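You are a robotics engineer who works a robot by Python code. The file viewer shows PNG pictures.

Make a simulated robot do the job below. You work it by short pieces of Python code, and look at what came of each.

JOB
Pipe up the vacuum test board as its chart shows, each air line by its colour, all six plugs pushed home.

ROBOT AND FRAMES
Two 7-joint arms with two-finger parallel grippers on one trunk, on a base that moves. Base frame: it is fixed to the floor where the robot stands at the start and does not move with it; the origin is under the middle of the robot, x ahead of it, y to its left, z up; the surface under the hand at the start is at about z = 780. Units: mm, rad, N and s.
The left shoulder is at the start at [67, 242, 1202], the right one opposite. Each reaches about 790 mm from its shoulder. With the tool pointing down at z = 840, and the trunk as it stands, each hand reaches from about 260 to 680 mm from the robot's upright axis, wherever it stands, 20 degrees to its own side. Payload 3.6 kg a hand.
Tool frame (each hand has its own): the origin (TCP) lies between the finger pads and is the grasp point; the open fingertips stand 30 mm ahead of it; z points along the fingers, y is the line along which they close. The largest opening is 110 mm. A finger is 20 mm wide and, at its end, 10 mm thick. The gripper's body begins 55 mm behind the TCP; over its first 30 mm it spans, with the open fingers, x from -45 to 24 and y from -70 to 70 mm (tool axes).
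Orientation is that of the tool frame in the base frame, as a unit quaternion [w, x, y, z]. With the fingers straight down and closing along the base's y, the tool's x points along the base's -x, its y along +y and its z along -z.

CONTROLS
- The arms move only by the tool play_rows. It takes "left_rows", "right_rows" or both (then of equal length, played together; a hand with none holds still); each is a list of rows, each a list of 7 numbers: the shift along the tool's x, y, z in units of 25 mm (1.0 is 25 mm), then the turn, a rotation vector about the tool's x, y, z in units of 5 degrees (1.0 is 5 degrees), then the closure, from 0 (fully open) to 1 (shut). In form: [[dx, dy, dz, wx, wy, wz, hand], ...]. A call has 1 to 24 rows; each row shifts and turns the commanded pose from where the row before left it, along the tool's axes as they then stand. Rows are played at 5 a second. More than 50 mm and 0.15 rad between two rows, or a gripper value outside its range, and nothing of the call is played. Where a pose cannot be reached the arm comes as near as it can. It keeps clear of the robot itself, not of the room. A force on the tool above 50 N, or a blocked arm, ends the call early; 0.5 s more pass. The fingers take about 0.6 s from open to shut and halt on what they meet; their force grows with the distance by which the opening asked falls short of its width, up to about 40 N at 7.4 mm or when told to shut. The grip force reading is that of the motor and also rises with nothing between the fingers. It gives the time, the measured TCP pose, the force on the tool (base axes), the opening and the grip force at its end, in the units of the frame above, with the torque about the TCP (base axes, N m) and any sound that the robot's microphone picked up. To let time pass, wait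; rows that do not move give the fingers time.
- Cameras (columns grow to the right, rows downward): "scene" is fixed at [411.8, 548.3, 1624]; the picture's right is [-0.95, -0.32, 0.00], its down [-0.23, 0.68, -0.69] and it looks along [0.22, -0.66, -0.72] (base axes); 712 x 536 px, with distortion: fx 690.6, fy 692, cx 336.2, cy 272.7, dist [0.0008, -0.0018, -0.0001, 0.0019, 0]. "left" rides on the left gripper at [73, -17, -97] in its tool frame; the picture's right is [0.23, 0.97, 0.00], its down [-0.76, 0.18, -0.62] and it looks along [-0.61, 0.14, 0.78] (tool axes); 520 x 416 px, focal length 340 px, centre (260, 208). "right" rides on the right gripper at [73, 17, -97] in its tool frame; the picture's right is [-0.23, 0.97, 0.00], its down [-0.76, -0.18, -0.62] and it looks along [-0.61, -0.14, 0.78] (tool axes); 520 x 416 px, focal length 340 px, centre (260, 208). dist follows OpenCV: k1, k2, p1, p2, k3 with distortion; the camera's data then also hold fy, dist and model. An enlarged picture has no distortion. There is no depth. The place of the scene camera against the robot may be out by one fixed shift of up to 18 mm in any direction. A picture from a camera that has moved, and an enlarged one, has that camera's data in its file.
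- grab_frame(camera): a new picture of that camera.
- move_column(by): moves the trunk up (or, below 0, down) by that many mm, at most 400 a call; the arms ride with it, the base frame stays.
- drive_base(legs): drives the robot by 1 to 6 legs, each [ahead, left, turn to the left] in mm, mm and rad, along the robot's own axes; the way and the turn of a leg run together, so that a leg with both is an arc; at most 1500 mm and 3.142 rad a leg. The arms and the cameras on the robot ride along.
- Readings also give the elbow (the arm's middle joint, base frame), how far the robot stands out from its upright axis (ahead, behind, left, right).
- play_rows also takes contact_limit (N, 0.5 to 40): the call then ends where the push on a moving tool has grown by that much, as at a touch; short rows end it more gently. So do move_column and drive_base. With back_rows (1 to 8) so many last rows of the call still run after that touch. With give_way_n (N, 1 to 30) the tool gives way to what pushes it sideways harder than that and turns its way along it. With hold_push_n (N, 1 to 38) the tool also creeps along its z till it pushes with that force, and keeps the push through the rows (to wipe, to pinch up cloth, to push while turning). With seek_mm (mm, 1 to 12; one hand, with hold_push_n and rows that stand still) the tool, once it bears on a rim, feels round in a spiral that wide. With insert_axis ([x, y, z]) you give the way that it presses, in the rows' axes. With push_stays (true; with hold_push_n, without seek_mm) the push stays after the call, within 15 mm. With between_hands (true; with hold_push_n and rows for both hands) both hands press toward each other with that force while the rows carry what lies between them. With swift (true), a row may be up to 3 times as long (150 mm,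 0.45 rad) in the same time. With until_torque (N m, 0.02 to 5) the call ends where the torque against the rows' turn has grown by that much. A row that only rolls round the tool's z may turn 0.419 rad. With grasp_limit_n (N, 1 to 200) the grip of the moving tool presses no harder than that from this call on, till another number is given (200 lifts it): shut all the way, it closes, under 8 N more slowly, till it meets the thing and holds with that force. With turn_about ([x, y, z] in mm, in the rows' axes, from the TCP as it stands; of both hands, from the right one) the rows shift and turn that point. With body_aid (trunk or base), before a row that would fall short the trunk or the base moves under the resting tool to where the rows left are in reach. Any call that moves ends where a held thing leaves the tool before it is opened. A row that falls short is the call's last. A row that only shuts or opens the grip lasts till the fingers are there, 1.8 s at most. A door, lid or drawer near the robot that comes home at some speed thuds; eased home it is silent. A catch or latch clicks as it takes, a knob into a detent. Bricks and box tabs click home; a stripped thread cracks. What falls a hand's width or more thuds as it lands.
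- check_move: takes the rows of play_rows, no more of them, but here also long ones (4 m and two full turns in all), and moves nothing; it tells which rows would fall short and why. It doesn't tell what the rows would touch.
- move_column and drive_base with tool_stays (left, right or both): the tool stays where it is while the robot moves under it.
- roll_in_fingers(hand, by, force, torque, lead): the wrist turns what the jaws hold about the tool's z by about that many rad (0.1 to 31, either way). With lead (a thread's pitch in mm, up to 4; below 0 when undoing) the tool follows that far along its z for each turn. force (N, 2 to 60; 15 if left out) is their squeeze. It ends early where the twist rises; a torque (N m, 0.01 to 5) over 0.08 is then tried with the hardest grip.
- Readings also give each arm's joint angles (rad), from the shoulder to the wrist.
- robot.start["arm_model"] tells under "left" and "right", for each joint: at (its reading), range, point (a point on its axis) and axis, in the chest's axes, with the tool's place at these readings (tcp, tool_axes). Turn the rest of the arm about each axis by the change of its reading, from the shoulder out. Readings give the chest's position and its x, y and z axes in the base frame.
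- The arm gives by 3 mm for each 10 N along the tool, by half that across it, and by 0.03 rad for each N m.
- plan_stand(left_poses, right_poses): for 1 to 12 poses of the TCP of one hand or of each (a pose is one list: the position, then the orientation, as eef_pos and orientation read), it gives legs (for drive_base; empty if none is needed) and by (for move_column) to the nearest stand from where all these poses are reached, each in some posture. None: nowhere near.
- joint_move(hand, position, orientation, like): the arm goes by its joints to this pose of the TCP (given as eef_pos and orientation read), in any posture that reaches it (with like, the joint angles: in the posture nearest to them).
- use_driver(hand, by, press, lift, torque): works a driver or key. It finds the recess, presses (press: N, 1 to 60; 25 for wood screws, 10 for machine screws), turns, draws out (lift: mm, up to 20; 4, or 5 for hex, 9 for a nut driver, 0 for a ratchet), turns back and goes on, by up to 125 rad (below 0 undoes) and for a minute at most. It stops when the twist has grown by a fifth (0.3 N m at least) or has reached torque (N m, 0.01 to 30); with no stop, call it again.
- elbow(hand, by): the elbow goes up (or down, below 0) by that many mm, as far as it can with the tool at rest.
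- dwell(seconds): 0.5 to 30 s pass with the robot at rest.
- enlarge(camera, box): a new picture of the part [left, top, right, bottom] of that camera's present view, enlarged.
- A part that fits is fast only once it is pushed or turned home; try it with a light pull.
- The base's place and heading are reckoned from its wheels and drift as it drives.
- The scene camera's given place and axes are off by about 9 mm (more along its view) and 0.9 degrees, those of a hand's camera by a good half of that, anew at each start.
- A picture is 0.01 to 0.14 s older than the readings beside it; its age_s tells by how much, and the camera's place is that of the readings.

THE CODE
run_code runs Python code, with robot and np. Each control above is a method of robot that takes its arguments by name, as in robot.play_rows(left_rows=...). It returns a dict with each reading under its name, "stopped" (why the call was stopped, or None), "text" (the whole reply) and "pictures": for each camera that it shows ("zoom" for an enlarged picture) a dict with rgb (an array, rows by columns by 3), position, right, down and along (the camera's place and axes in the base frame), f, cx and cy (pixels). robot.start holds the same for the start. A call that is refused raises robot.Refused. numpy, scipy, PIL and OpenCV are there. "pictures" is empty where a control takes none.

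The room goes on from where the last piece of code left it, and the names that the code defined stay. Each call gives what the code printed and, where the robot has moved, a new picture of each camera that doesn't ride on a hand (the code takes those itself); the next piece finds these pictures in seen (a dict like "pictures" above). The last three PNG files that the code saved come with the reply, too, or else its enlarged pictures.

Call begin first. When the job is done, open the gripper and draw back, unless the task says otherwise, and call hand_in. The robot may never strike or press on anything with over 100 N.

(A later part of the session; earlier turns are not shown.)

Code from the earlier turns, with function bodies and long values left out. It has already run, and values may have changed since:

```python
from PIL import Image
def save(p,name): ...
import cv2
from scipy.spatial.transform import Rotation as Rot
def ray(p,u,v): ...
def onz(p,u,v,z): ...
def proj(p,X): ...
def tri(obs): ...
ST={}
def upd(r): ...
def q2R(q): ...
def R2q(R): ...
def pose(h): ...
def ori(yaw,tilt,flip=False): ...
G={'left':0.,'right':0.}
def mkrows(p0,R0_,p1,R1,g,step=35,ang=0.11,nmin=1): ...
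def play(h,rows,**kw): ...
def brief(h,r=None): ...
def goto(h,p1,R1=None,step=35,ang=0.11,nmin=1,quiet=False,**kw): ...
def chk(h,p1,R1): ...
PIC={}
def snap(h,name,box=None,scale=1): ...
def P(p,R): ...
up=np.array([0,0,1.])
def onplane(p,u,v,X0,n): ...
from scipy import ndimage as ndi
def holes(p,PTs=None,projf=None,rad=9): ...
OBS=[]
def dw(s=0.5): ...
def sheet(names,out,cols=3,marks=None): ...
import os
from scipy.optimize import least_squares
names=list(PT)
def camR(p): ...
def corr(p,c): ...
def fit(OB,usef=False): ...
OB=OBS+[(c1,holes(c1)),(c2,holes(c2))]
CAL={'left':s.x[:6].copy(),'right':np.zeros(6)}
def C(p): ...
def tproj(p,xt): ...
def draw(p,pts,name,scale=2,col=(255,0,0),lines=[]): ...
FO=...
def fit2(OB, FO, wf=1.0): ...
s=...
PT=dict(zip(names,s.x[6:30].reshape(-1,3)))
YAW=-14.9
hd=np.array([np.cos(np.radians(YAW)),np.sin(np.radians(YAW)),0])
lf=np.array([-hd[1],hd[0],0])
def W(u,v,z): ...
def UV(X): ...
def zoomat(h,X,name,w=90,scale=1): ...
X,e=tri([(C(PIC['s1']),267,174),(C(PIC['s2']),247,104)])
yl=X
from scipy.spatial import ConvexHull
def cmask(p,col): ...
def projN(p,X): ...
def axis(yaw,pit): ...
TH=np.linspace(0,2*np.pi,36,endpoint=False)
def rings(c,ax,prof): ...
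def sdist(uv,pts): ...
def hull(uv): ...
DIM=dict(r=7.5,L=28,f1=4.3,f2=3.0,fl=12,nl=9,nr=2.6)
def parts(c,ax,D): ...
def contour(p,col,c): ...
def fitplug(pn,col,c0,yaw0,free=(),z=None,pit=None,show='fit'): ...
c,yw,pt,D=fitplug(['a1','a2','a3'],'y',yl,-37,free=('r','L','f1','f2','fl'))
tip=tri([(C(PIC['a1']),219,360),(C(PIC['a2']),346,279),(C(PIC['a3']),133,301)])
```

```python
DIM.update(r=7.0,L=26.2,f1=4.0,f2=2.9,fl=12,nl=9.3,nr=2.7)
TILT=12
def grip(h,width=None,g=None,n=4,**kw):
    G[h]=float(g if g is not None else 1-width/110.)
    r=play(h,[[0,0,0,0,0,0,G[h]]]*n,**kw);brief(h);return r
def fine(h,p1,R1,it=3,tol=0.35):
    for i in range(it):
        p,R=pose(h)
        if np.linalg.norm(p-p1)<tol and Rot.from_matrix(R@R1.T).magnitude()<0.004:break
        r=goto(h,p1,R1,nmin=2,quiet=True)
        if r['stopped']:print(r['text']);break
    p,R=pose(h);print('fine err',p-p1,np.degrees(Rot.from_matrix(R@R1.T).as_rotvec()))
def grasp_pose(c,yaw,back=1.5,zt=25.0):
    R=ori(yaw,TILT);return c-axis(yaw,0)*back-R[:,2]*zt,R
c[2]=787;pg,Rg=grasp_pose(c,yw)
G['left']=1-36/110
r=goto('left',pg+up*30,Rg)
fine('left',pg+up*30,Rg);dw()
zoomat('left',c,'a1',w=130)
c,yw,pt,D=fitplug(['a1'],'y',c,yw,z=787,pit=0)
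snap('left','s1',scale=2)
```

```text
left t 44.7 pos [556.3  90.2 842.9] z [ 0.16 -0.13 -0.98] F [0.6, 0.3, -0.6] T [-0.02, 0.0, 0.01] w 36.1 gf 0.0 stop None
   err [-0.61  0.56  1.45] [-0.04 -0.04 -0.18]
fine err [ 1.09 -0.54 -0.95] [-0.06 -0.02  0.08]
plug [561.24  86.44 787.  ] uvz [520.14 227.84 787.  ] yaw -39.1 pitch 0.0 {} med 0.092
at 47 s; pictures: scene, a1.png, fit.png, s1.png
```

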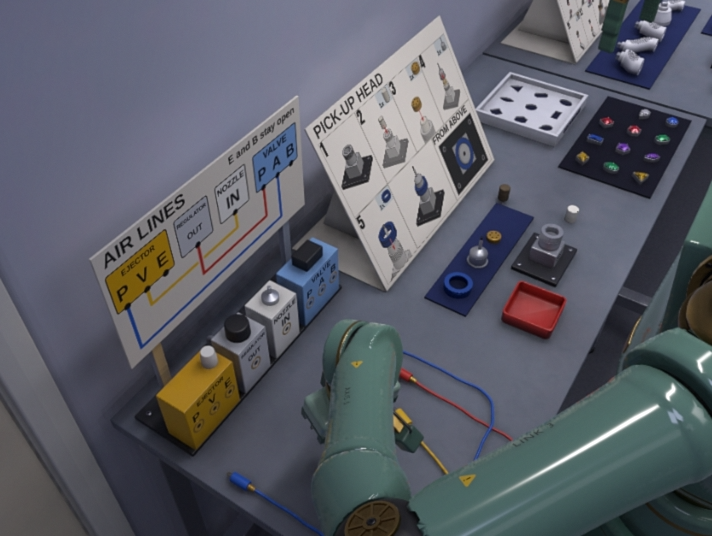

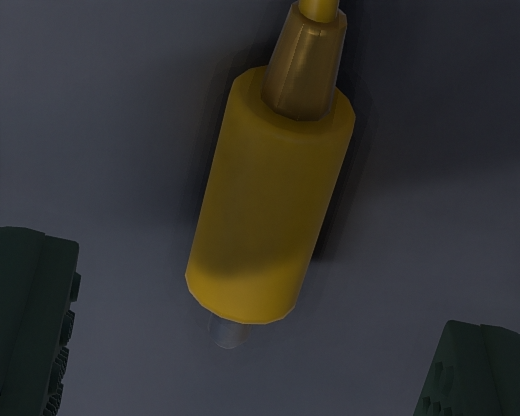

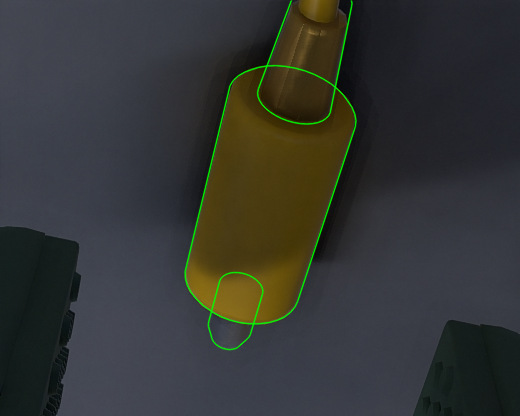

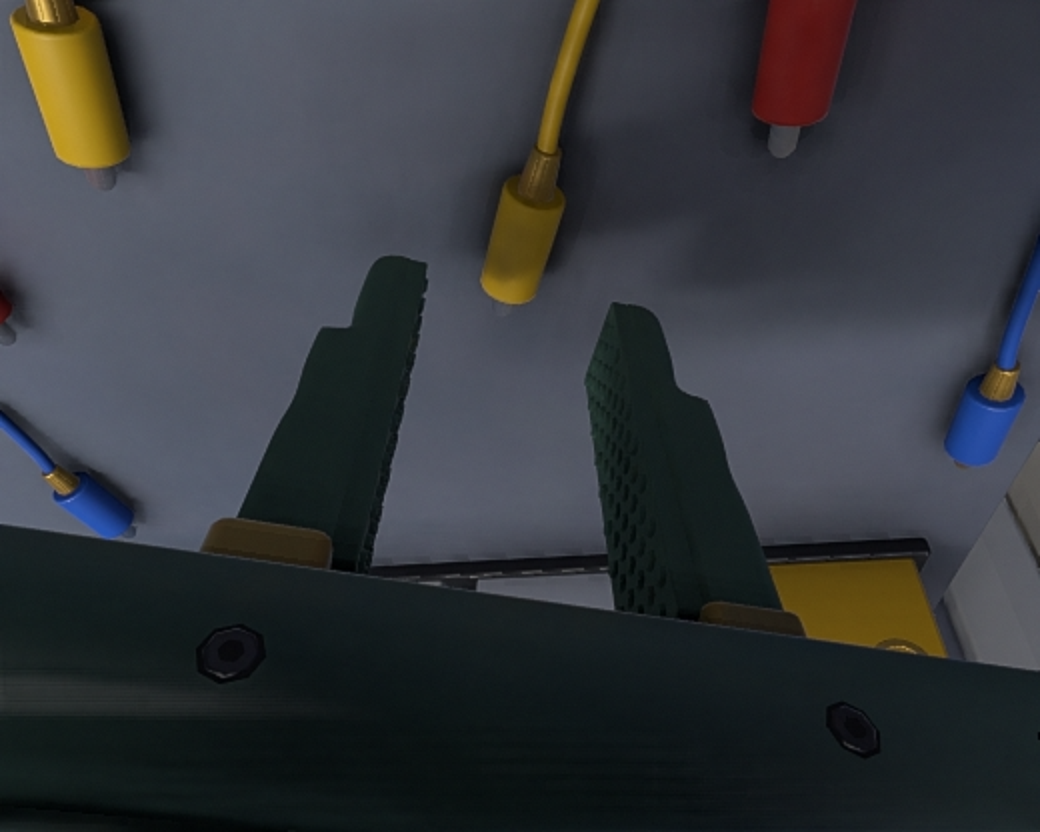

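```python
def step(h,d,n=1,hold=0,**kw):
    p,R=pose(h);dd=R.T@np.array(d,float)/25/n
    return play(h,[[float(dd[0]),float(dd[1]),float(dd[2]),0,0,0,G[h]]]*n+[[0,0,0,0,0,0,G[h]]]*hold,**kw)
p0,_=pose('left');cum=np.zeros(3)
for d in [[0,0,0],[0,0,.5],[0,0,.5],[0,0,.5],[0,0,.5],[0,0,-.5],[0,0,-.5],[0,0,-.5],[0,0,-.5],lf*.5,lf*.5,lf*.5,lf*.5,-lf*.5,-lf*.5,-lf*.5,-lf*.5]:
    step('left',d);cum+=d;a=pose('left')[0]-p0;dw();b=pose('left')[0]-p0
    print(UV(cum),UV(a),UV(b),ST['clock'])
```

```text
[0. 0. 0.] [0. 0. 0.] [0. 0. 0.] 48.0
[0.  0.  0.5] [-1.21 -0.12  1.5 ] [-1.11 -0.09  1.6 ] 49.0
[0. 0. 1.] [-0.5  0.7  1.1] [-0.47  0.6   1.1 ] 50.0
[0.  0.  1.5] [-0.47  0.6   1.1 ] [-0.47  0.6   1.1 ] 50.8
[0. 0. 2.] [ 0.39 -0.31  1.7 ] [ 0.52 -0.38  1.7 ] 51.7
[0.  0.  1.5] [ 0.42 -0.41  1.7 ] [ 0.42 -0.41  1.7 ] 52.5
[0. 0. 1.] [ 0.42 -0.41  1.7 ] [ 0.42 -0.41  1.7 ] 53.3
[0.  0.  0.5] [-0.65 -0.28  1.  ] [-0.34 -0.3   0.5 ] 54.5
[0. 0. 0.] [-0.34 -0.3   0.5 ] [-0.34 -0.3   0.6 ] 55.2
[0.  0.5 0. ] [0.36 1.75 0.6 ] [0.34 1.85 0.6 ] 56.3
[0. 1. 0.] [0.34 1.85 0.6 ] [0.34 1.85 0.6 ] 57.1
[0.  1.5 0. ] [-1.13  2.7   0.8 ] [-0.91  2.65  0.3 ] 58.3
[0. 2. 0.] [ 0.13  2.62 -0.7 ] [ 0.28  2.45 -0.4 ] 59.4
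[0.  1.5 0. ] [ 0.07  2.09 -0.8 ] [-1.13  1.15 -0.7 ] 60.4
[-0.  1.  0.] [-1.13  1.15 -0.8 ] [-1.13  1.15 -0.7 ] 61.2
[-0.   0.5  0. ] [-1.39  0.56  0.2 ] [-1.37  0.46  0.3 ] 62.1
[-0. -0.  0.] [-0.95  0.47 -0.1 ] [-1.05  0.45 -0.2 ] 63.0
at 63 s; pictures: scene
```

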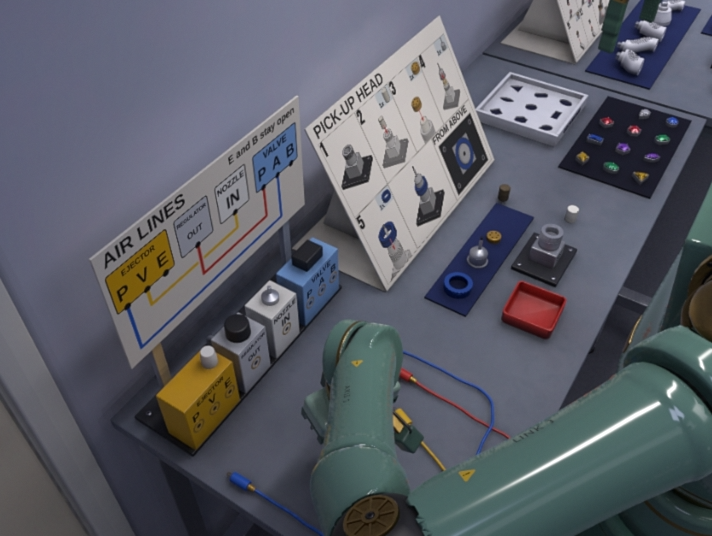

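```python
import io,contextlib
def quiet(f,*a,**k):
    with contextlib.redirect_stdout(io.StringIO()): return f(*a,**k)
p0,_=pose('left');cum=np.zeros(3);box=None
ref=None
for d in [[0,0,0],lf*.7,lf*.7,lf*.7,-lf*.7,-lf*.7,-lf*.7,hd*.7,hd*.7,hd*.7,-hd*.7,-hd*.7,-hd*.7]:
    step('left',d);cum+=d;dw();b=pose('left')[0]-p0
    p=snap('left','t',box=[196,68,326,172])
    if ref is None: ref=p
    q=dict(ref);q['rgb']=p['rgb'];PIC['t2']=q
    cc=quiet(fitplug,['t2'],'y',c,yw,z=787,pit=0,show=None)[0]
    if not cum.any() and box is None: c00=cc;box=1
    print('cmd',UV(cum),'read',UV(b),'seen',UV(c00-cc))
os.remove('t.png')
```

```text
cmd [0. 0. 0.] read [0.1  0.03 0.  ] seen [0. 0. 0.]
cmd [-0.   0.7  0. ] read [0.1  0.03 0.  ] seen [-0.03  0.02  0.  ]
cmd [-0.   1.4  0. ] read [0.15 1.38 0.7 ] seen [0.23 0.77 0.  ]
cmd [0.  2.1 0. ] read [0.51 1.58 0.4 ] seen [-0.1   1.22  0.  ]
cmd [0.  1.4 0. ] read [0.51 0.03 1.8 ] seen [0.23 0.05 0.  ]
cmd [0.  0.7 0. ] read [0.48 0.13 1.8 ] seen [0.19 0.1  0.  ]
cmd [ 0. -0.  0.] read [0.82 0.01 1.3 ] seen [0.2  0.16 0.  ]
cmd [ 0.7 -0.   0. ] read [ 1.75 -0.36  1.2 ] seen [ 1.61 -0.91  0.  ]
cmd [ 1.4 -0.   0. ] read [ 2.07 -0.38  0.8 ] seen [ 1.61 -0.84  0.  ]
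cmd [ 2.1 -0.   0. ] read [ 3.18 -0.29  0.4 ] seen [ 2.4  -0.97  0.  ]
cmd [ 1.4 -0.   0. ] read [ 3.28 -0.27  0.4 ] seen [ 2.42 -0.97  0.  ]
cmd [ 0.7 -0.   0. ] read [1.26 0.33 0.1 ] seen [ 1.02 -0.57  0.  ]
cmd [ 0. -0.  0.] read [-0.41 -0.01  0.1 ] seen [ 0.38 -0.24  0.  ]
at 74 s; pictures: scene, 188_zoom.png, 191_zoom.png, 194_zoom.png
```

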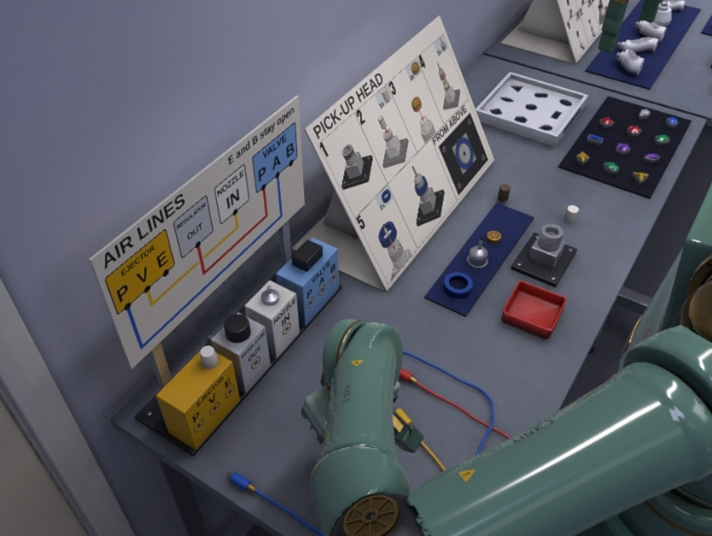

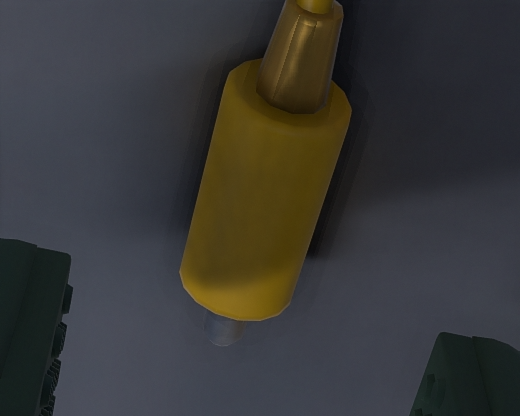

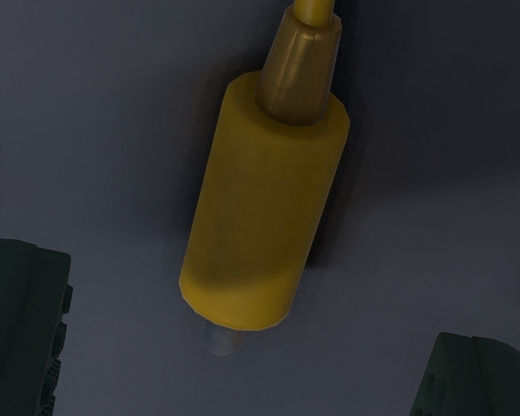

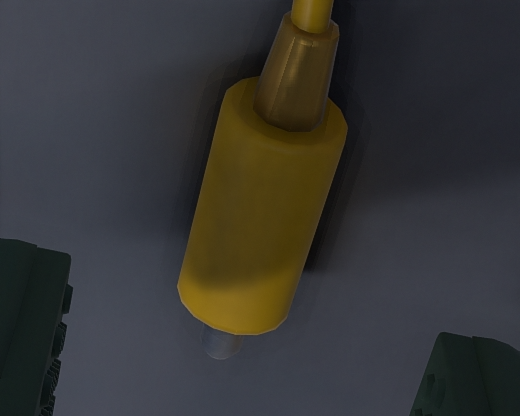

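```python
pg,Rg=grasp_pose(c,yw)
r=goto('left',pg+up*8,Rg,nmin=3)
r=step('left',[0,0,-13],n=13,contact_limit=3);print(r['text'][:600]);brief('left')
p,R=pose('left');print('low corner z',(p+R@[10,0,30])[2])
snap('left','s1',scale=2)
```

```text
left t 75.4 pos [556.9  89.8 819. ] z [ 0.16 -0.13 -0.98] F [-0.7, 0.5, 0.2] T [0.0, 0.01, 0.02] w 36.1 gf 0.0 stop None
   err [ 0.86 -0.86 -0.45] [-0.12 -0.02 -0.13]
clock: 78.0
left_eef_pos: [558.5, 92.3, 811.9]
left_orientation: [0.099, 0.334, 0.937, -0.035]
left_wrist_force: [-0.7, 0.4, 1.6]
left_ft_torque: [0.05, -0.02, 0.04]
left_gripper_width: 36.1
left_grip_force: 0.1
left_joint angles: [1.333, 1.063, -1.826, 1.981, 1.3, -1.131, 1.0]
left_elbow: [433.2, 355.9, 1131.7]
right_eef_pos: [314.5, -471.3, 1169.3]
right_orientation: [-0.001, 0.216, 0.976, -0.003]
right_wrist_force: [0.0, 0.6, 1.0]
right_ft_torque: [0.02, -0.01, 0.01]
right_gripper_width: 110.0
right_grip_force: 0.0
right_joint angles: [1.984, 1.309, -1.279, 2.229, -2.189, 2.574, -2.998]
rig
left t 78.0 pos [558.5  92.3 811.9] z [ 0.16 -0.13 -0.98] F [-0.7, 0.4, 1.6] T [0.05, -0.02, 0.04] w 36.1 gf 0.1 stop stopped in row 10 (left hand): the force on the tool changed by as much as was asked; the commanded pose now lies on the row's line, as far along as the tool got
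low corner z 780.4732861193482
at 78 s; pictures: scene, s1.png
```

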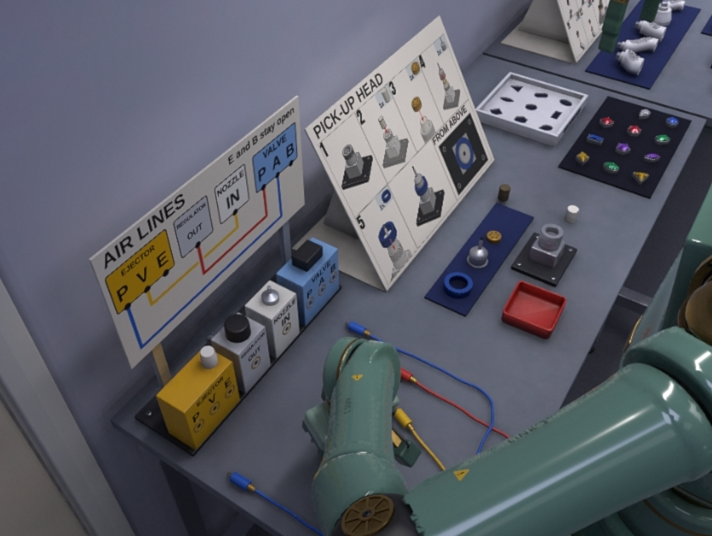

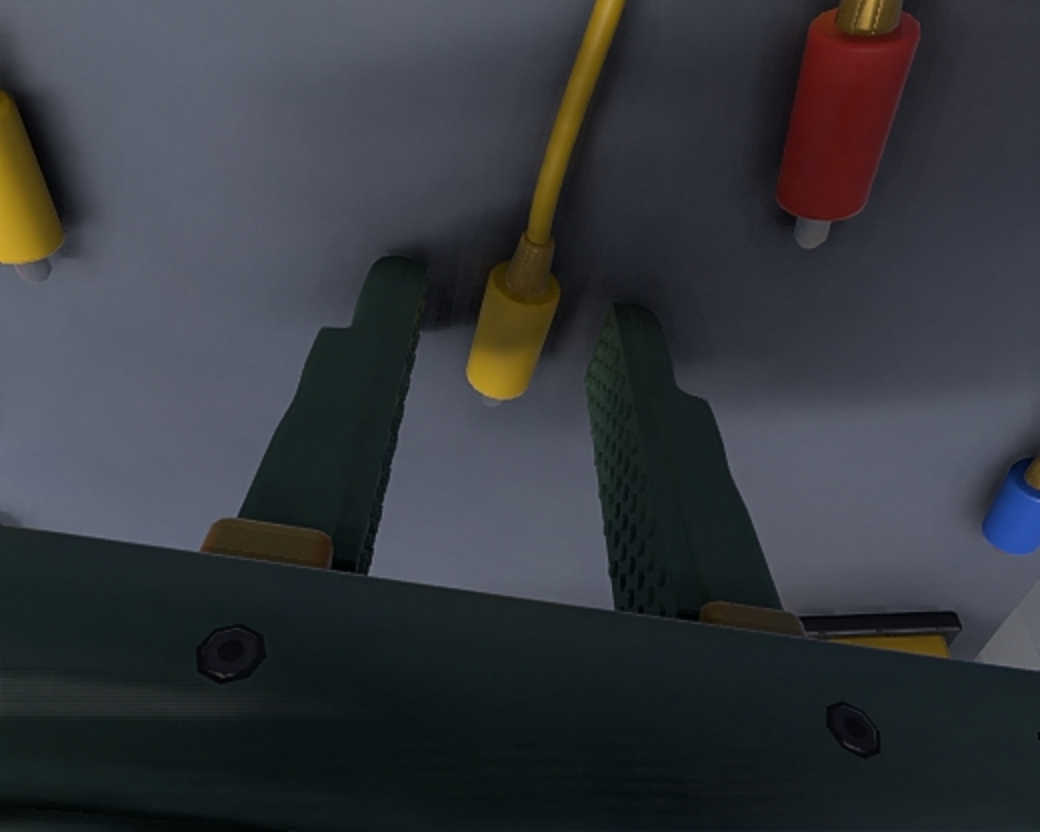

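```python
def inhand(col,name='h1',show='fit'):
    p,R=pose('left');c0=p+R@[-1.5,0,24.5]
    zoomat('left',c0,name,w=130)
    ax0=R@np.array([-np.cos(np.radians(TILT)),0,np.sin(np.radians(TILT))])
    return c0,ax0
c0,ax0=inhand('y')
cc,y_,p_,_=fitplug(['h1'],'y',c0,yw,z=787.4,pit=0)
p,R=pose('left');print('in tool',R.T@(cc-p))
step('left',[0,0,0.5])
grip('left',20,n=3);grip('left',g=1,n=5)
snap('left','s1',scale=2)
```

```text
plug [561.03  86.39 787.4 ] uvz [519.96 227.74 787.4 ] yaw -38.7 pitch -0.0 {} med 0.151
in tool [-0.46 -2.99 25.15]
left t 79.3 pos [557.8  89.5 812.4] z [ 0.16 -0.13 -0.98] F [0.4, 0.3, -0.1] T [-0.02, -0.01, 0.01] w 20.0 gf 0.0 stop None
left t 80.7 pos [559.   90.  812.8] z [ 0.16 -0.13 -0.98] F [0.4, -0.4, 0.1] T [-0.03, 0.0, 0.0] w 12.4 gf 40.5 stop None
at 81 s; pictures: scene, h1.png, fit.png, s1.png
```

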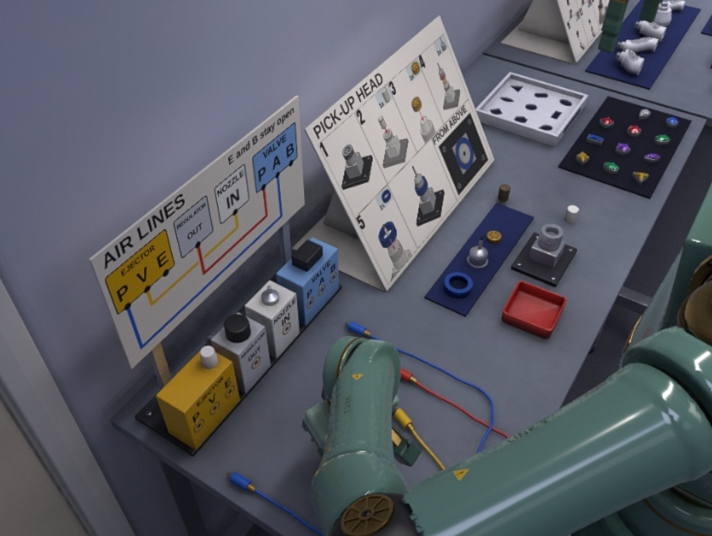

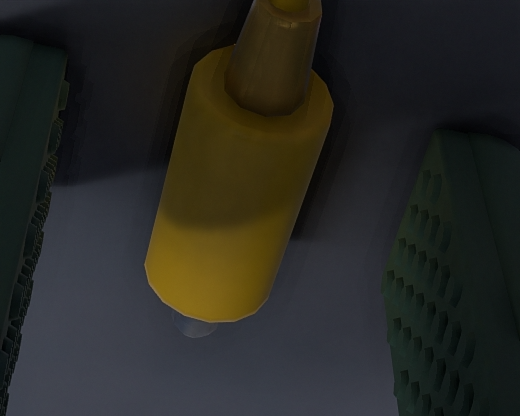

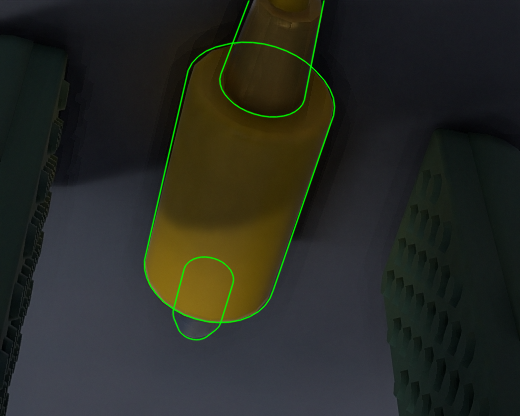

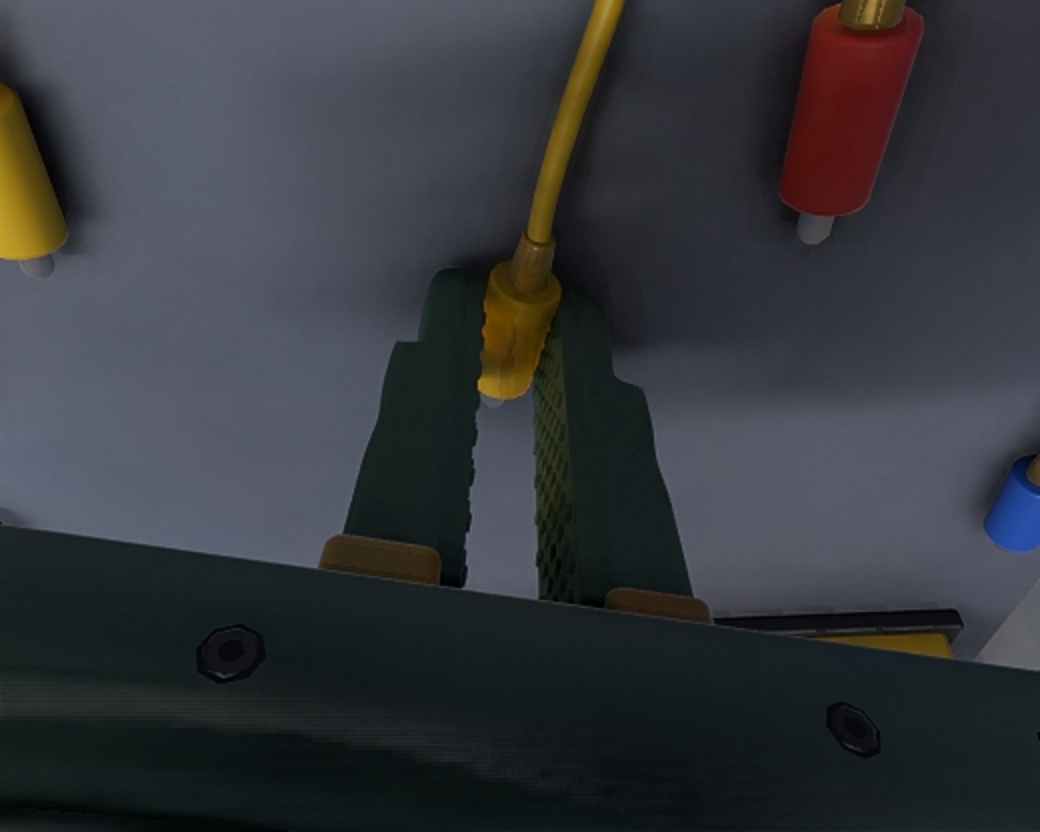

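```python
# camera in tool frame (nominal), from resting pictures
Tc=np.mean([p['tR'].T@(p['position']-p['tp']) for p,_ in OBS],0);Rc=Rot.from_matrix([p['tR'].T@camR(p) for p,_ in OBS]).mean().as_matrix()
print(Tc,np.std([p['tR'].T@(p['position']-p['tp']) for p,_ in OBS],0))
def toolof(p):
    R=camR(p)@Rc.T;return p['position']-R@Tc,R
tp,tR=toolof(PIC['h1']);print(tp,PIC['h1']['tp'],tR.T@(cc-tp))
PC=tR.T@(cc-tp);PC[1]=0
AX=np.array([-np.cos(np.radians(TILT)),0,np.sin(np.radians(TILT))])
TIP=DIM['L']/2+DIM['nl']
Ri=ori(YAW,TILT)
def ins_pose(port,gap,pc=None):
    pc=PC if pc is None else pc
    return PT[port]-hd*(gap+TIP)-Ri@pc
p,R=pose('left')
goto('left',p+up*42,R,step=12)
snap('left','s0')
goto('left',ins_pose('EV',30),Ri,step=14,ang=0.06)
goto('left',ins_pose('EV',7),Ri,step=6);dw()
snap('left','s1',scale=2)
p=zoomat('left',PT['EV']-hd*15,'h2',w=130)
def overlay(p,port,name,pc=None,ax=None):
    pc=PC if pc is None else pc;ax=AX if ax is None else ax
    q=C(p);tp,tR=toolof(p)
    L=[hull(projN(q,pa)) for pa in parts(tp+tR@pc,tR@ax,DIM)]
    L+=[hull(projN(q,rings(PT[port],hd,[(0,r)]))) for r in (3.2,10)]
    draw(p,[],name,lines=L)
    print('nose rel port',UV(tp+tR@(pc+ax*TIP)-PT[port]))
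overlay(p,'EV','h2o')
```

```text
[ 73.53 -17.95 -96.59] [0.75 0.66 0.79]
[559.03  89.95 811.14] [558.5  92.3 811.9] [ 1.21 -1.48 24.02]
left t 81.9 pos [557.1  90.5 854.1] z [ 0.16 -0.13 -0.98] F [0.3, 0.0, -0.5] T [0.01, 0.03, 0.01] w 12.4 gf 40.1 stop None
   err [-1.9  0.5 -0.7] [-0.04 -0.11  0.  ]
left t 84.4 pos [678.7 127.1 854.8] z [ 0.2  -0.05 -0.98] F [-0.6, 0.3, -0.6] T [0.02, 0.01, 0.0] w 12.4 gf 39.8 stop None
   err [-0.11 -0.35  1.68] [0.27 0.04 0.25]
left t 85.7 pos [701.6 120.4 850.6] z [ 0.2  -0.06 -0.98] F [-0.6, 0.0, 0.0] T [0.0, 0.0, 0.0] w 12.4 gf 39.7 stop None
   err [ 0.56 -1.13 -2.52] [-0.3  -0.12 -0.03]
nose rel port [-6.49  0.26 -1.72]
at 86 s; pictures: scene, s1.png, h2.png, h2o.png
```

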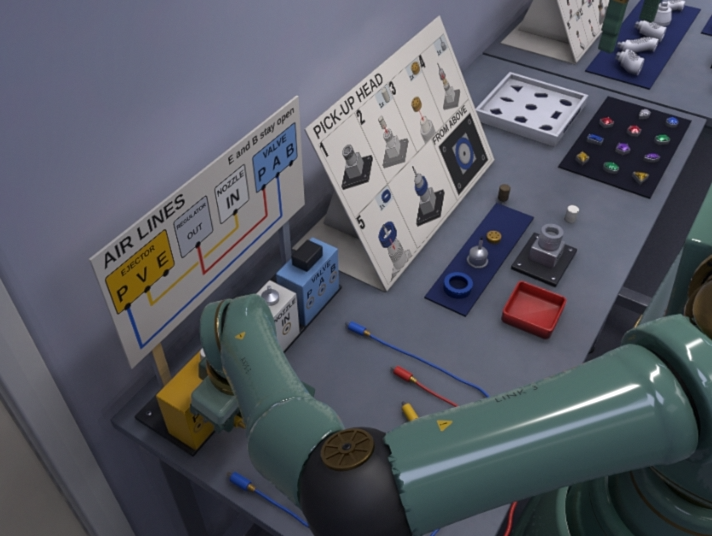

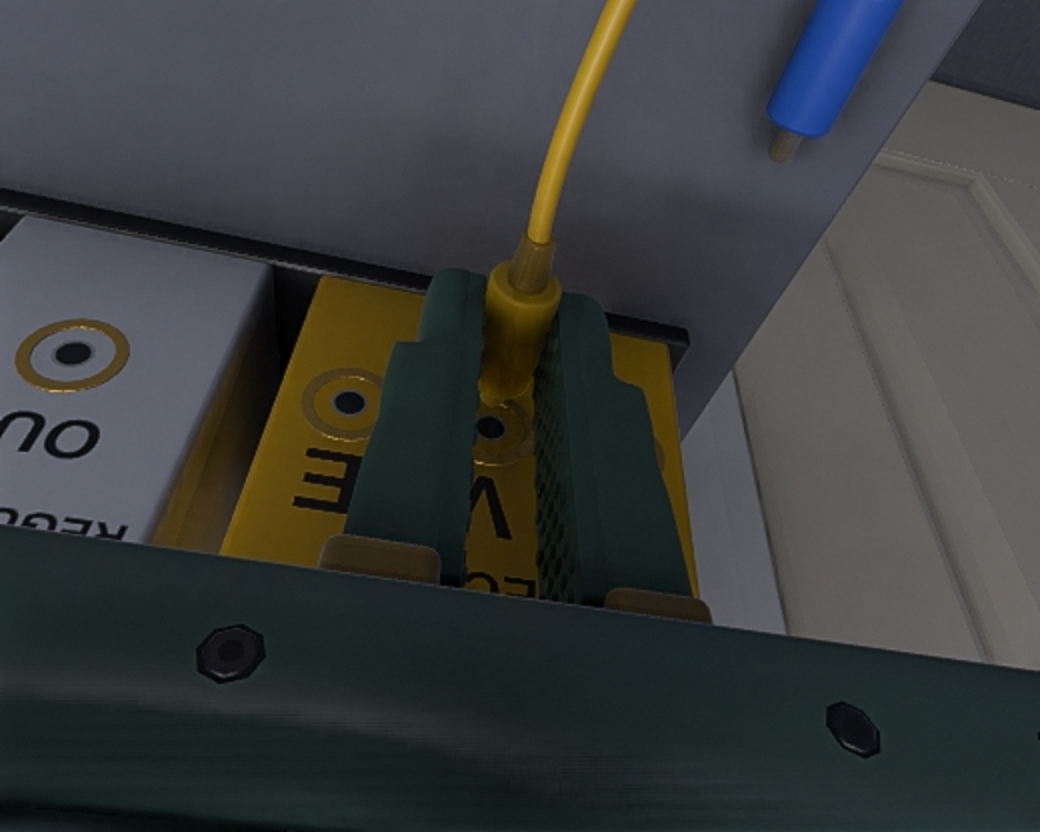

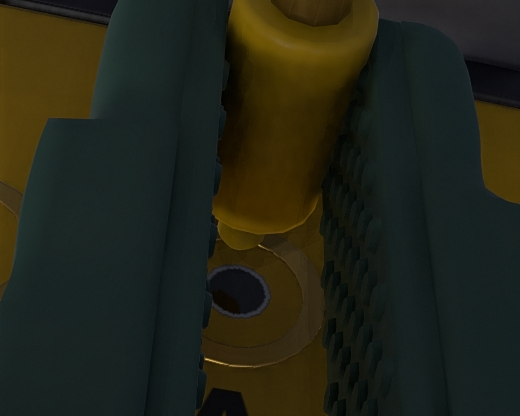

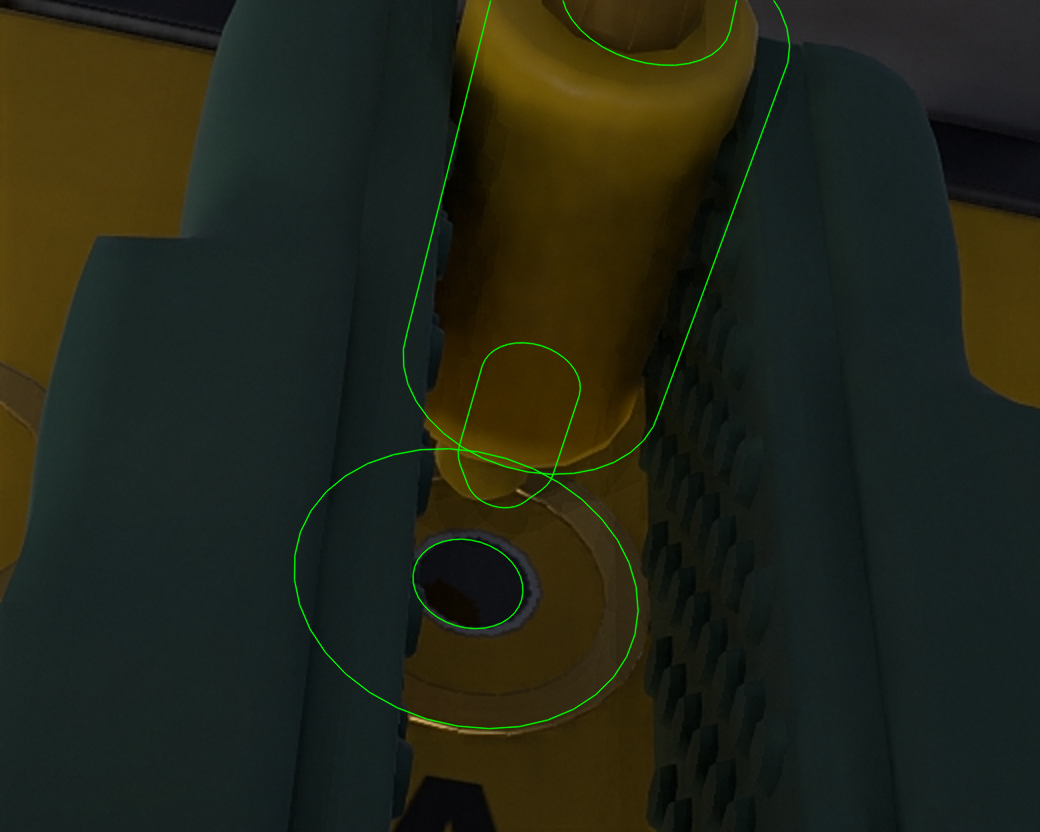

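```python
allp=[p for p in PIC.values() if p.get('hand')=='left']
A=np.array([p['tR'].T@(p['position']-p['tp']) for p in allp]);print(len(A),A.mean(0),np.median(A,0),A.std(0))
Tc=np.array([73.2,-17.1,-97.0])
FO2=[]
for p,xt,uv in FO:
    q=dict(p);q['tp'],q['tR']=toolof(p);FO2.append((q,xt,uv))
s,sd=fit2(OB,FO2,0.7)
print('cost',s.cost,'c',s.x[:3],np.degrees(s.x[3:6]),'fing',s.fun[-8:]*.7)
CAL['left']=s.x[:6].copy();PT=dict(zip(names,s.x[6:30].reshape(-1,3)))
for k in PT:print(k,UV(PT[k]))
for zz in (787.0,787.5):
    cc,y_,p_,_=fitplug(['h1'],'y',c,yw,z=zz,pit=0,show=None)
    tp,tR=toolof(PIC['h1']);print(tR.T@(cc-tp),'low corner',(tp+tR@[10,0,30])[2])
PC=tR.T@(cc-tp)
overlay(PIC['h2'],'EV','h2o')
```

```text
26 [ 73.24 -17.81 -96.74] [ 73.64 -17.74 -96.75] [0.95 0.71 0.73]
cost 20.29547636604749 c [ 1.92 -1.84  6.48] [-0.14 -0.04  0.1 ] fing [ 0.28 -0.45  0.17  0.92 -0.07 -0.75 -0.74  0.45]
IN [679.69 134.35 828.52]
EE [679.34 266.03 828.32]
EV [679.17 297.92 828.34]
OUT [679.48 208.13 828.42]
VP [679.39  73.55 828.93]
VA [679.21  41.8  829.18]
EP [679.09 329.73 828.34]
VB [679.27  10.06 829.25]
plug [560.3  87.2 787. ] uvz [519.04 228.34 787.  ] yaw -38.5 pitch -0.0 {} med 0.168
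[ 2.01 -0.46 23.77] low corner 779.2503686323776
plug [559.79  87.51 787.5 ] uvz [518.47 228.5  787.5 ] yaw -38.3 pitch -0.0 {} med 0.193
[ 2.49 -0.54 23.16] low corner 779.2503686323776
nose rel port [-7.9  -1.34 -0.58]
at 86 s; pictures: h2o.png
```

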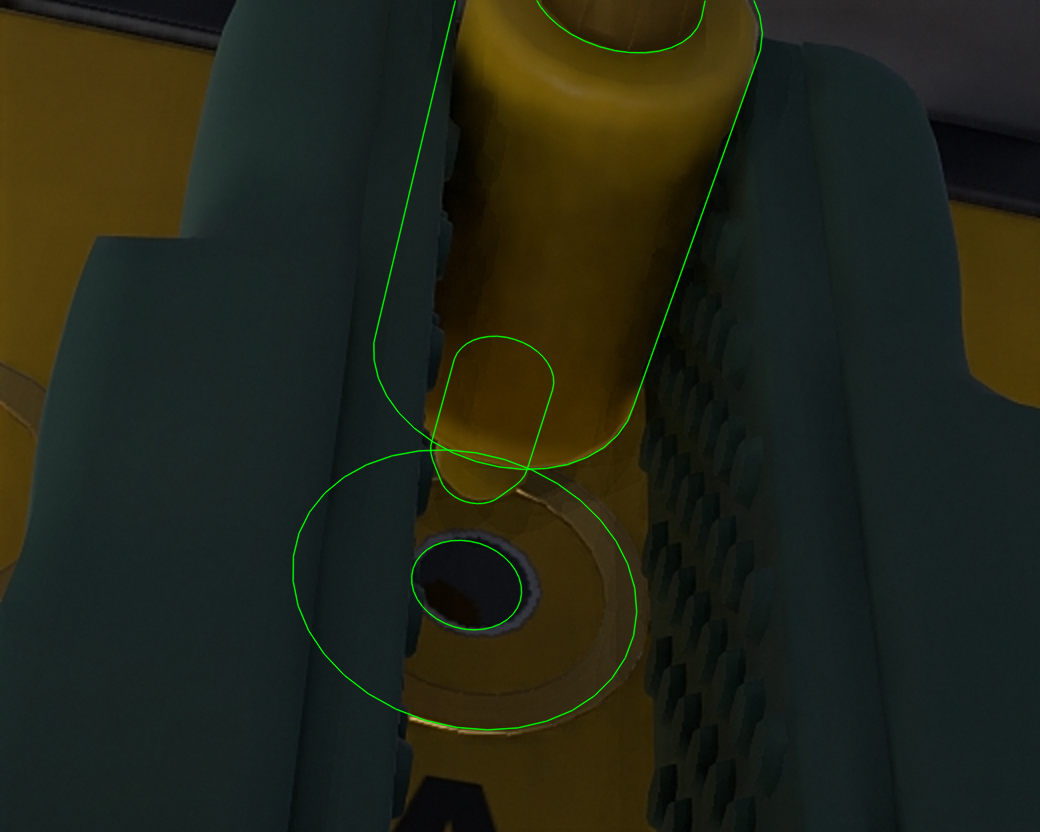

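```python
cc,y_,p_,_=fitplug(['h1'],'y',c,yw,z=786.1,pit=0,show=None)
tp,tR=toolof(PIC['h1']);PC=tR.T@(cc-tp);print(PC)
overlay(PIC['h2'],'EV','h2o')
step('left',W(4,1.8,2.0),n=3);dw()
p=zoomat('left',PT['EV']-hd*6,'h2',w=87);overlay(p,'EV','h2o');brief('left')
```

```text
plug [561.14  86.7  786.1 ] uvz [519.98 228.08 786.1 ] yaw -38.8 pitch -0.0 {} med 0.148
[ 1.25 -0.31 24.85]
nose rel port [-6.34 -1.11 -1.98]
nose rel port [-2.93  0.72  0.9 ]
left t 87.6 pos [704.9 122.4 853.5] z [ 0.2  -0.06 -0.98] F [-0.1, 0.8, 0.0] T [0.02, 0.01, -0.03] w 12.4 gf 39.9 stop None
at 88 s; pictures: scene, h2.png, h2o.png
```

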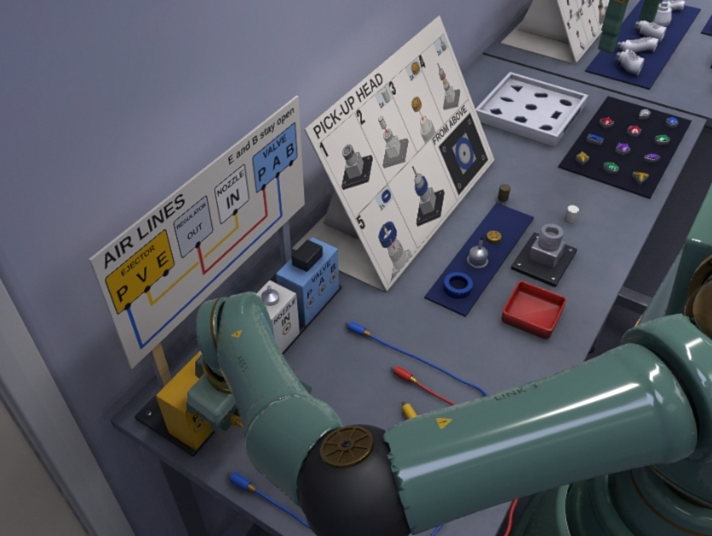

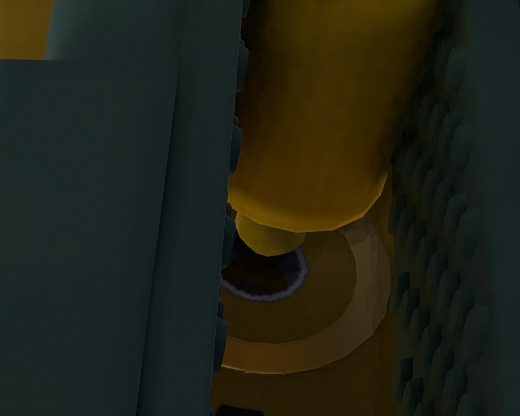

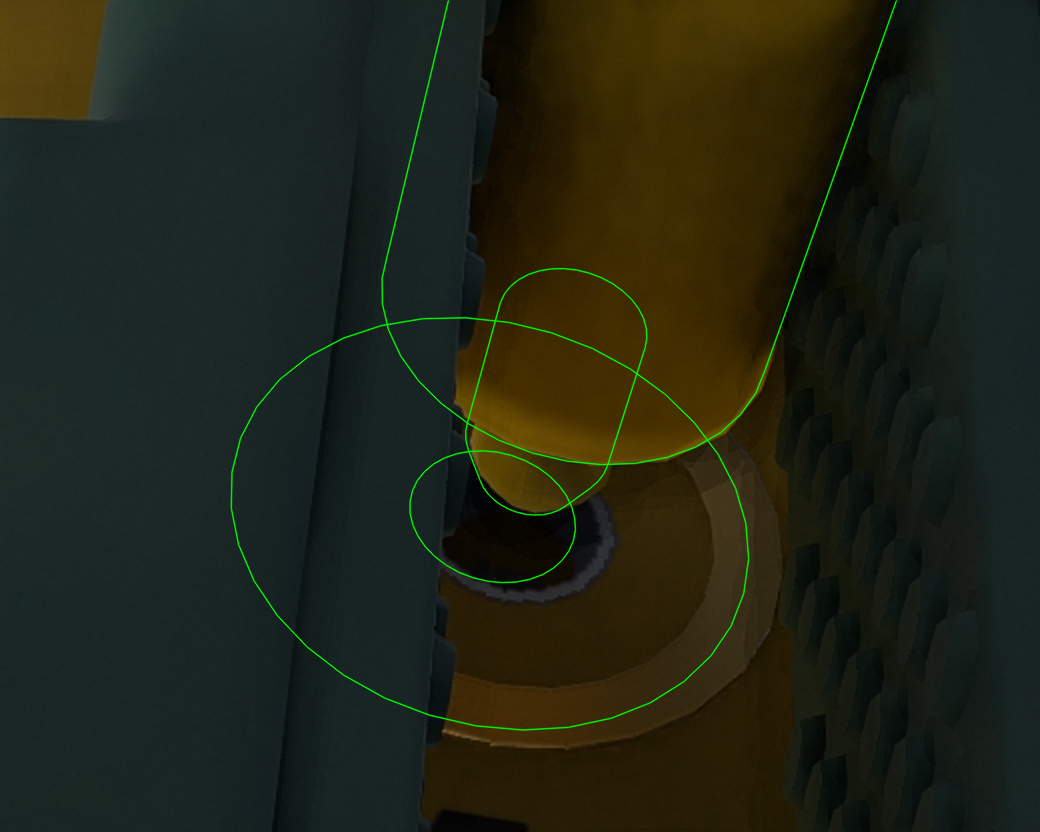

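```python
def sound(r):
    return [l for l in r['text'].split('\n') if any(w in l.lower() for w in('sound','click','heard','thud','crack','microph'))]
def nose(port):
    p=robot.grab_frame(camera='left')['pictures']['left'];tp,tR=toolof(p)
    return UV(tp+tR@(PC+AX*TIP)-PT[port])
def rep(port,r):
    print('nose',nose(port),'F',UV(np.array(ST['left_wrist_force'])),'T',UV(np.array(ST['left_ft_torque'])),'w',ST['left_gripper_width'],sound(r),(r['stopped'] or '')[:70])
for i in range(7):
    r=step('left',hd*2,n=2,hold=2,contact_limit=6);rep('EV',r)
    if r['stopped'] or abs(UV(np.array(ST['left_wrist_force']))[0])>5:break
print(r['text'])
p=zoomat('left',PT['EV']-hd*6,'h2',w=87);overlay(p,'EV','h2o')
```

```text
nose [-0.51 -0.06  0.5 ] F [-0.39 -0.1   0.8 ] T [-0.    0.01  0.  ] w 12.4 [] stopped in row 4 (left hand): the force on the tool changed by as much
clock: 88.9
left_eef_pos: [708.5, 121.5, 854.8]
left_orientation: [0.105, 0.129, 0.986, -0.016]
left_wrist_force: [-0.4, 0.0, 0.8]
left_mean force: [-0.87, -1.23, 1.11]
left_ft_torque: [0.0, 0.01, 0.0]
left_gripper_width: 12.4
left_grip_force: 39.9
left_joint angles: [1.452, 0.909, -1.721, 1.459, 1.649, -1.215, 0.981]
left_elbow: [467.3, 315.6, 1146.9]
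right_eef_pos: [314.7, -471.4, 1169.3]
right_orientation: [-0.001, 0.216, 0.976, -0.003]
right_wrist_force: [0.1, -0.1, 0.0]
right_mean force: [-0.73, 0.74, -0.59]
right_ft_torque: [0.04, 0.02, 0.02]
right_gripper_width: 110.0
right_grip_force: 0.1
right_joint angles: [1.981, 1.311, -1.279, 2.231, -2.189, 2.573, -2.997]
right_elbow: [106.8, -627.0, 1238.7]
left joints allow a turn about the tool's z of: [3.84, -1.92]
trunk travel left (down, up): [-318.0, 445.0]
robot x, y, heading: [82.8, -68.8, -0.264]
stands out: [586.0, 304.0, 538.0, 605.0]
chest position: [129.2, -80.4, 1205.9]
chest axes: [[0.9574, -0.2571, -0.1318], [0.2594, 0.9658, 0.0001], [0.1273, -0.0343, 0.9913]]
stopped in row 4 (left hand): the force on the tool changed by as much as was asked; the commanded pose now lies on the row's line, as far along as the tool got
nose rel port [-0.51 -0.06  0.5 ]
at 89 s; pictures: scene, h2.png, h2o.png
```

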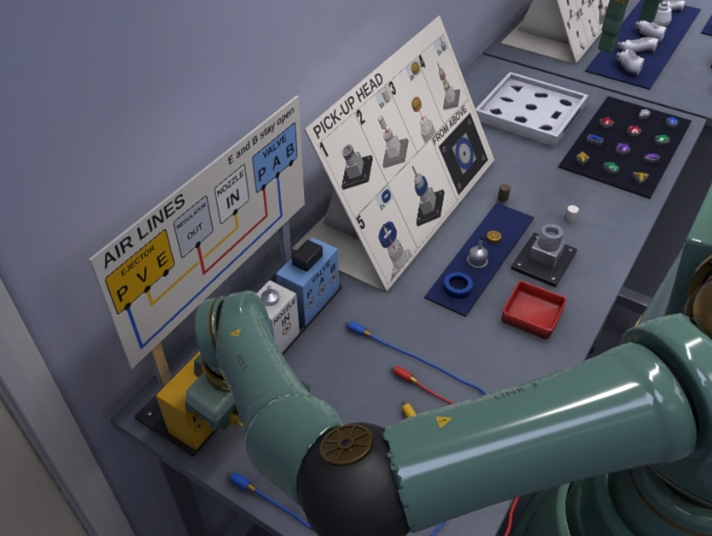

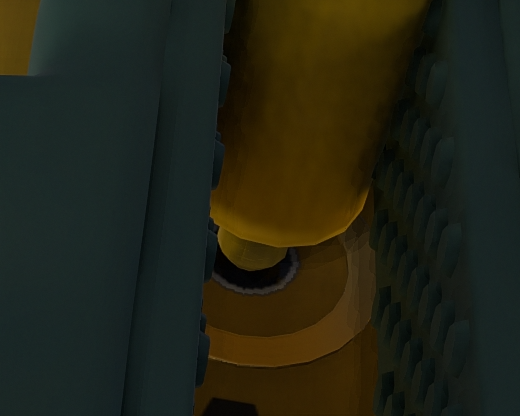

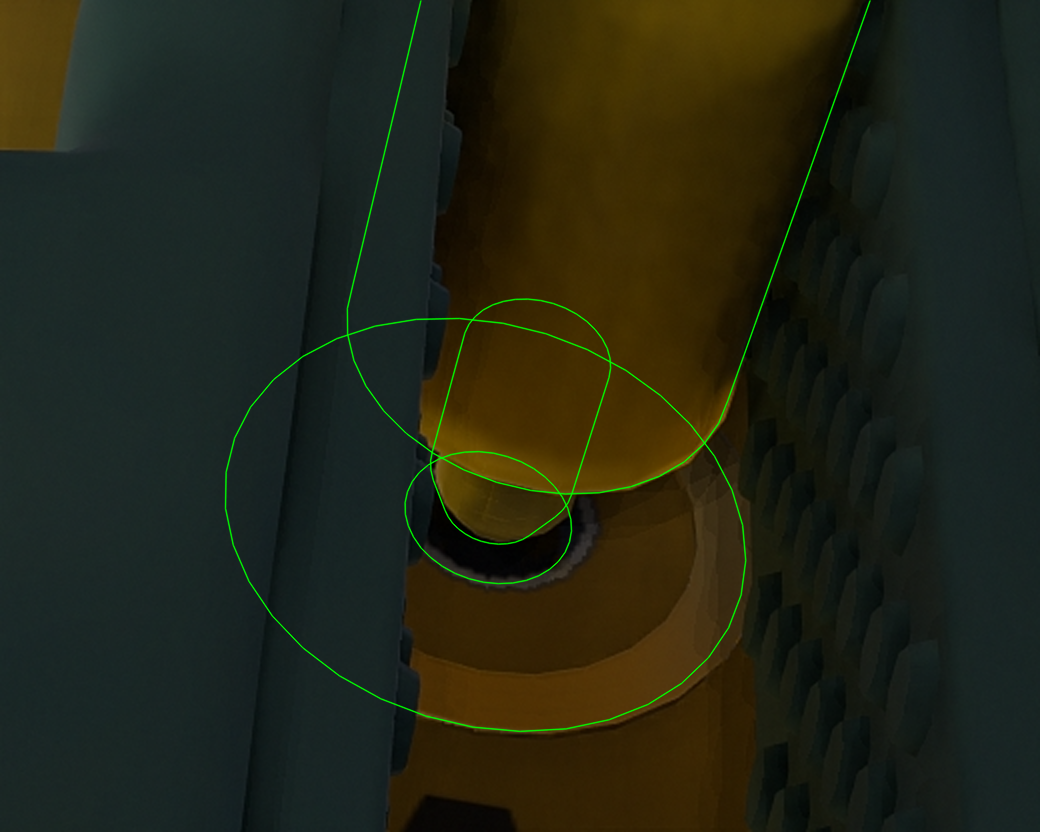

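```python
def seek(port,push=15,mm=2.5,n=10):
    p,R=pose('left');ax=R.T@hd
    r=play('left',[[0,0,0,0,0,0,G['left']]]*n,hold_push_n=push,seek_mm=mm,insert_axis=[float(a) for a in ax])
    print([l for l in r['text'].split('\n') if not l.startswith(('right','chest','stands','robot x','trunk','left_j','left_el','left j','left_or'))]);rep(port,r);return r
r=seek('EV')
p=zoomat('left',PT['EV']-hd*12,'h2',w=130);overlay(p,'EV','h2o')
```

```text
['clock: 92.9', 'left_eef_pos: [717.5, 120.5, 856.3]', 'left_wrist_force: [-1.3, 1.4, 0.3]', 'left_mean force: [-7.07, 1.64, 1.73]', 'left_ft_torque: [0.01, -0.02, 0.01]', 'left_gripper_width: 12.4', 'left_grip_force: 40.1', 'the left tool went since the first touch: [7.9, -1.9, 1.6]', 'heard: snap', 'stopped in row 10 (left hand): it sank and bears again, or is held from two sides; the commanded pose is now the measured one']
nose [ 9.17 -0.51  1.5 ] F [-1.62  1.02  0.3 ] T [ 0.01 -0.02  0.01] w 12.4 ['heard: snap'] stopped in row 10 (left hand): it sank and bears again, or is held fro
nose rel port [ 9.17 -0.51  1.5 ]
at 93 s; pictures: scene, h2.png, h2o.png
```

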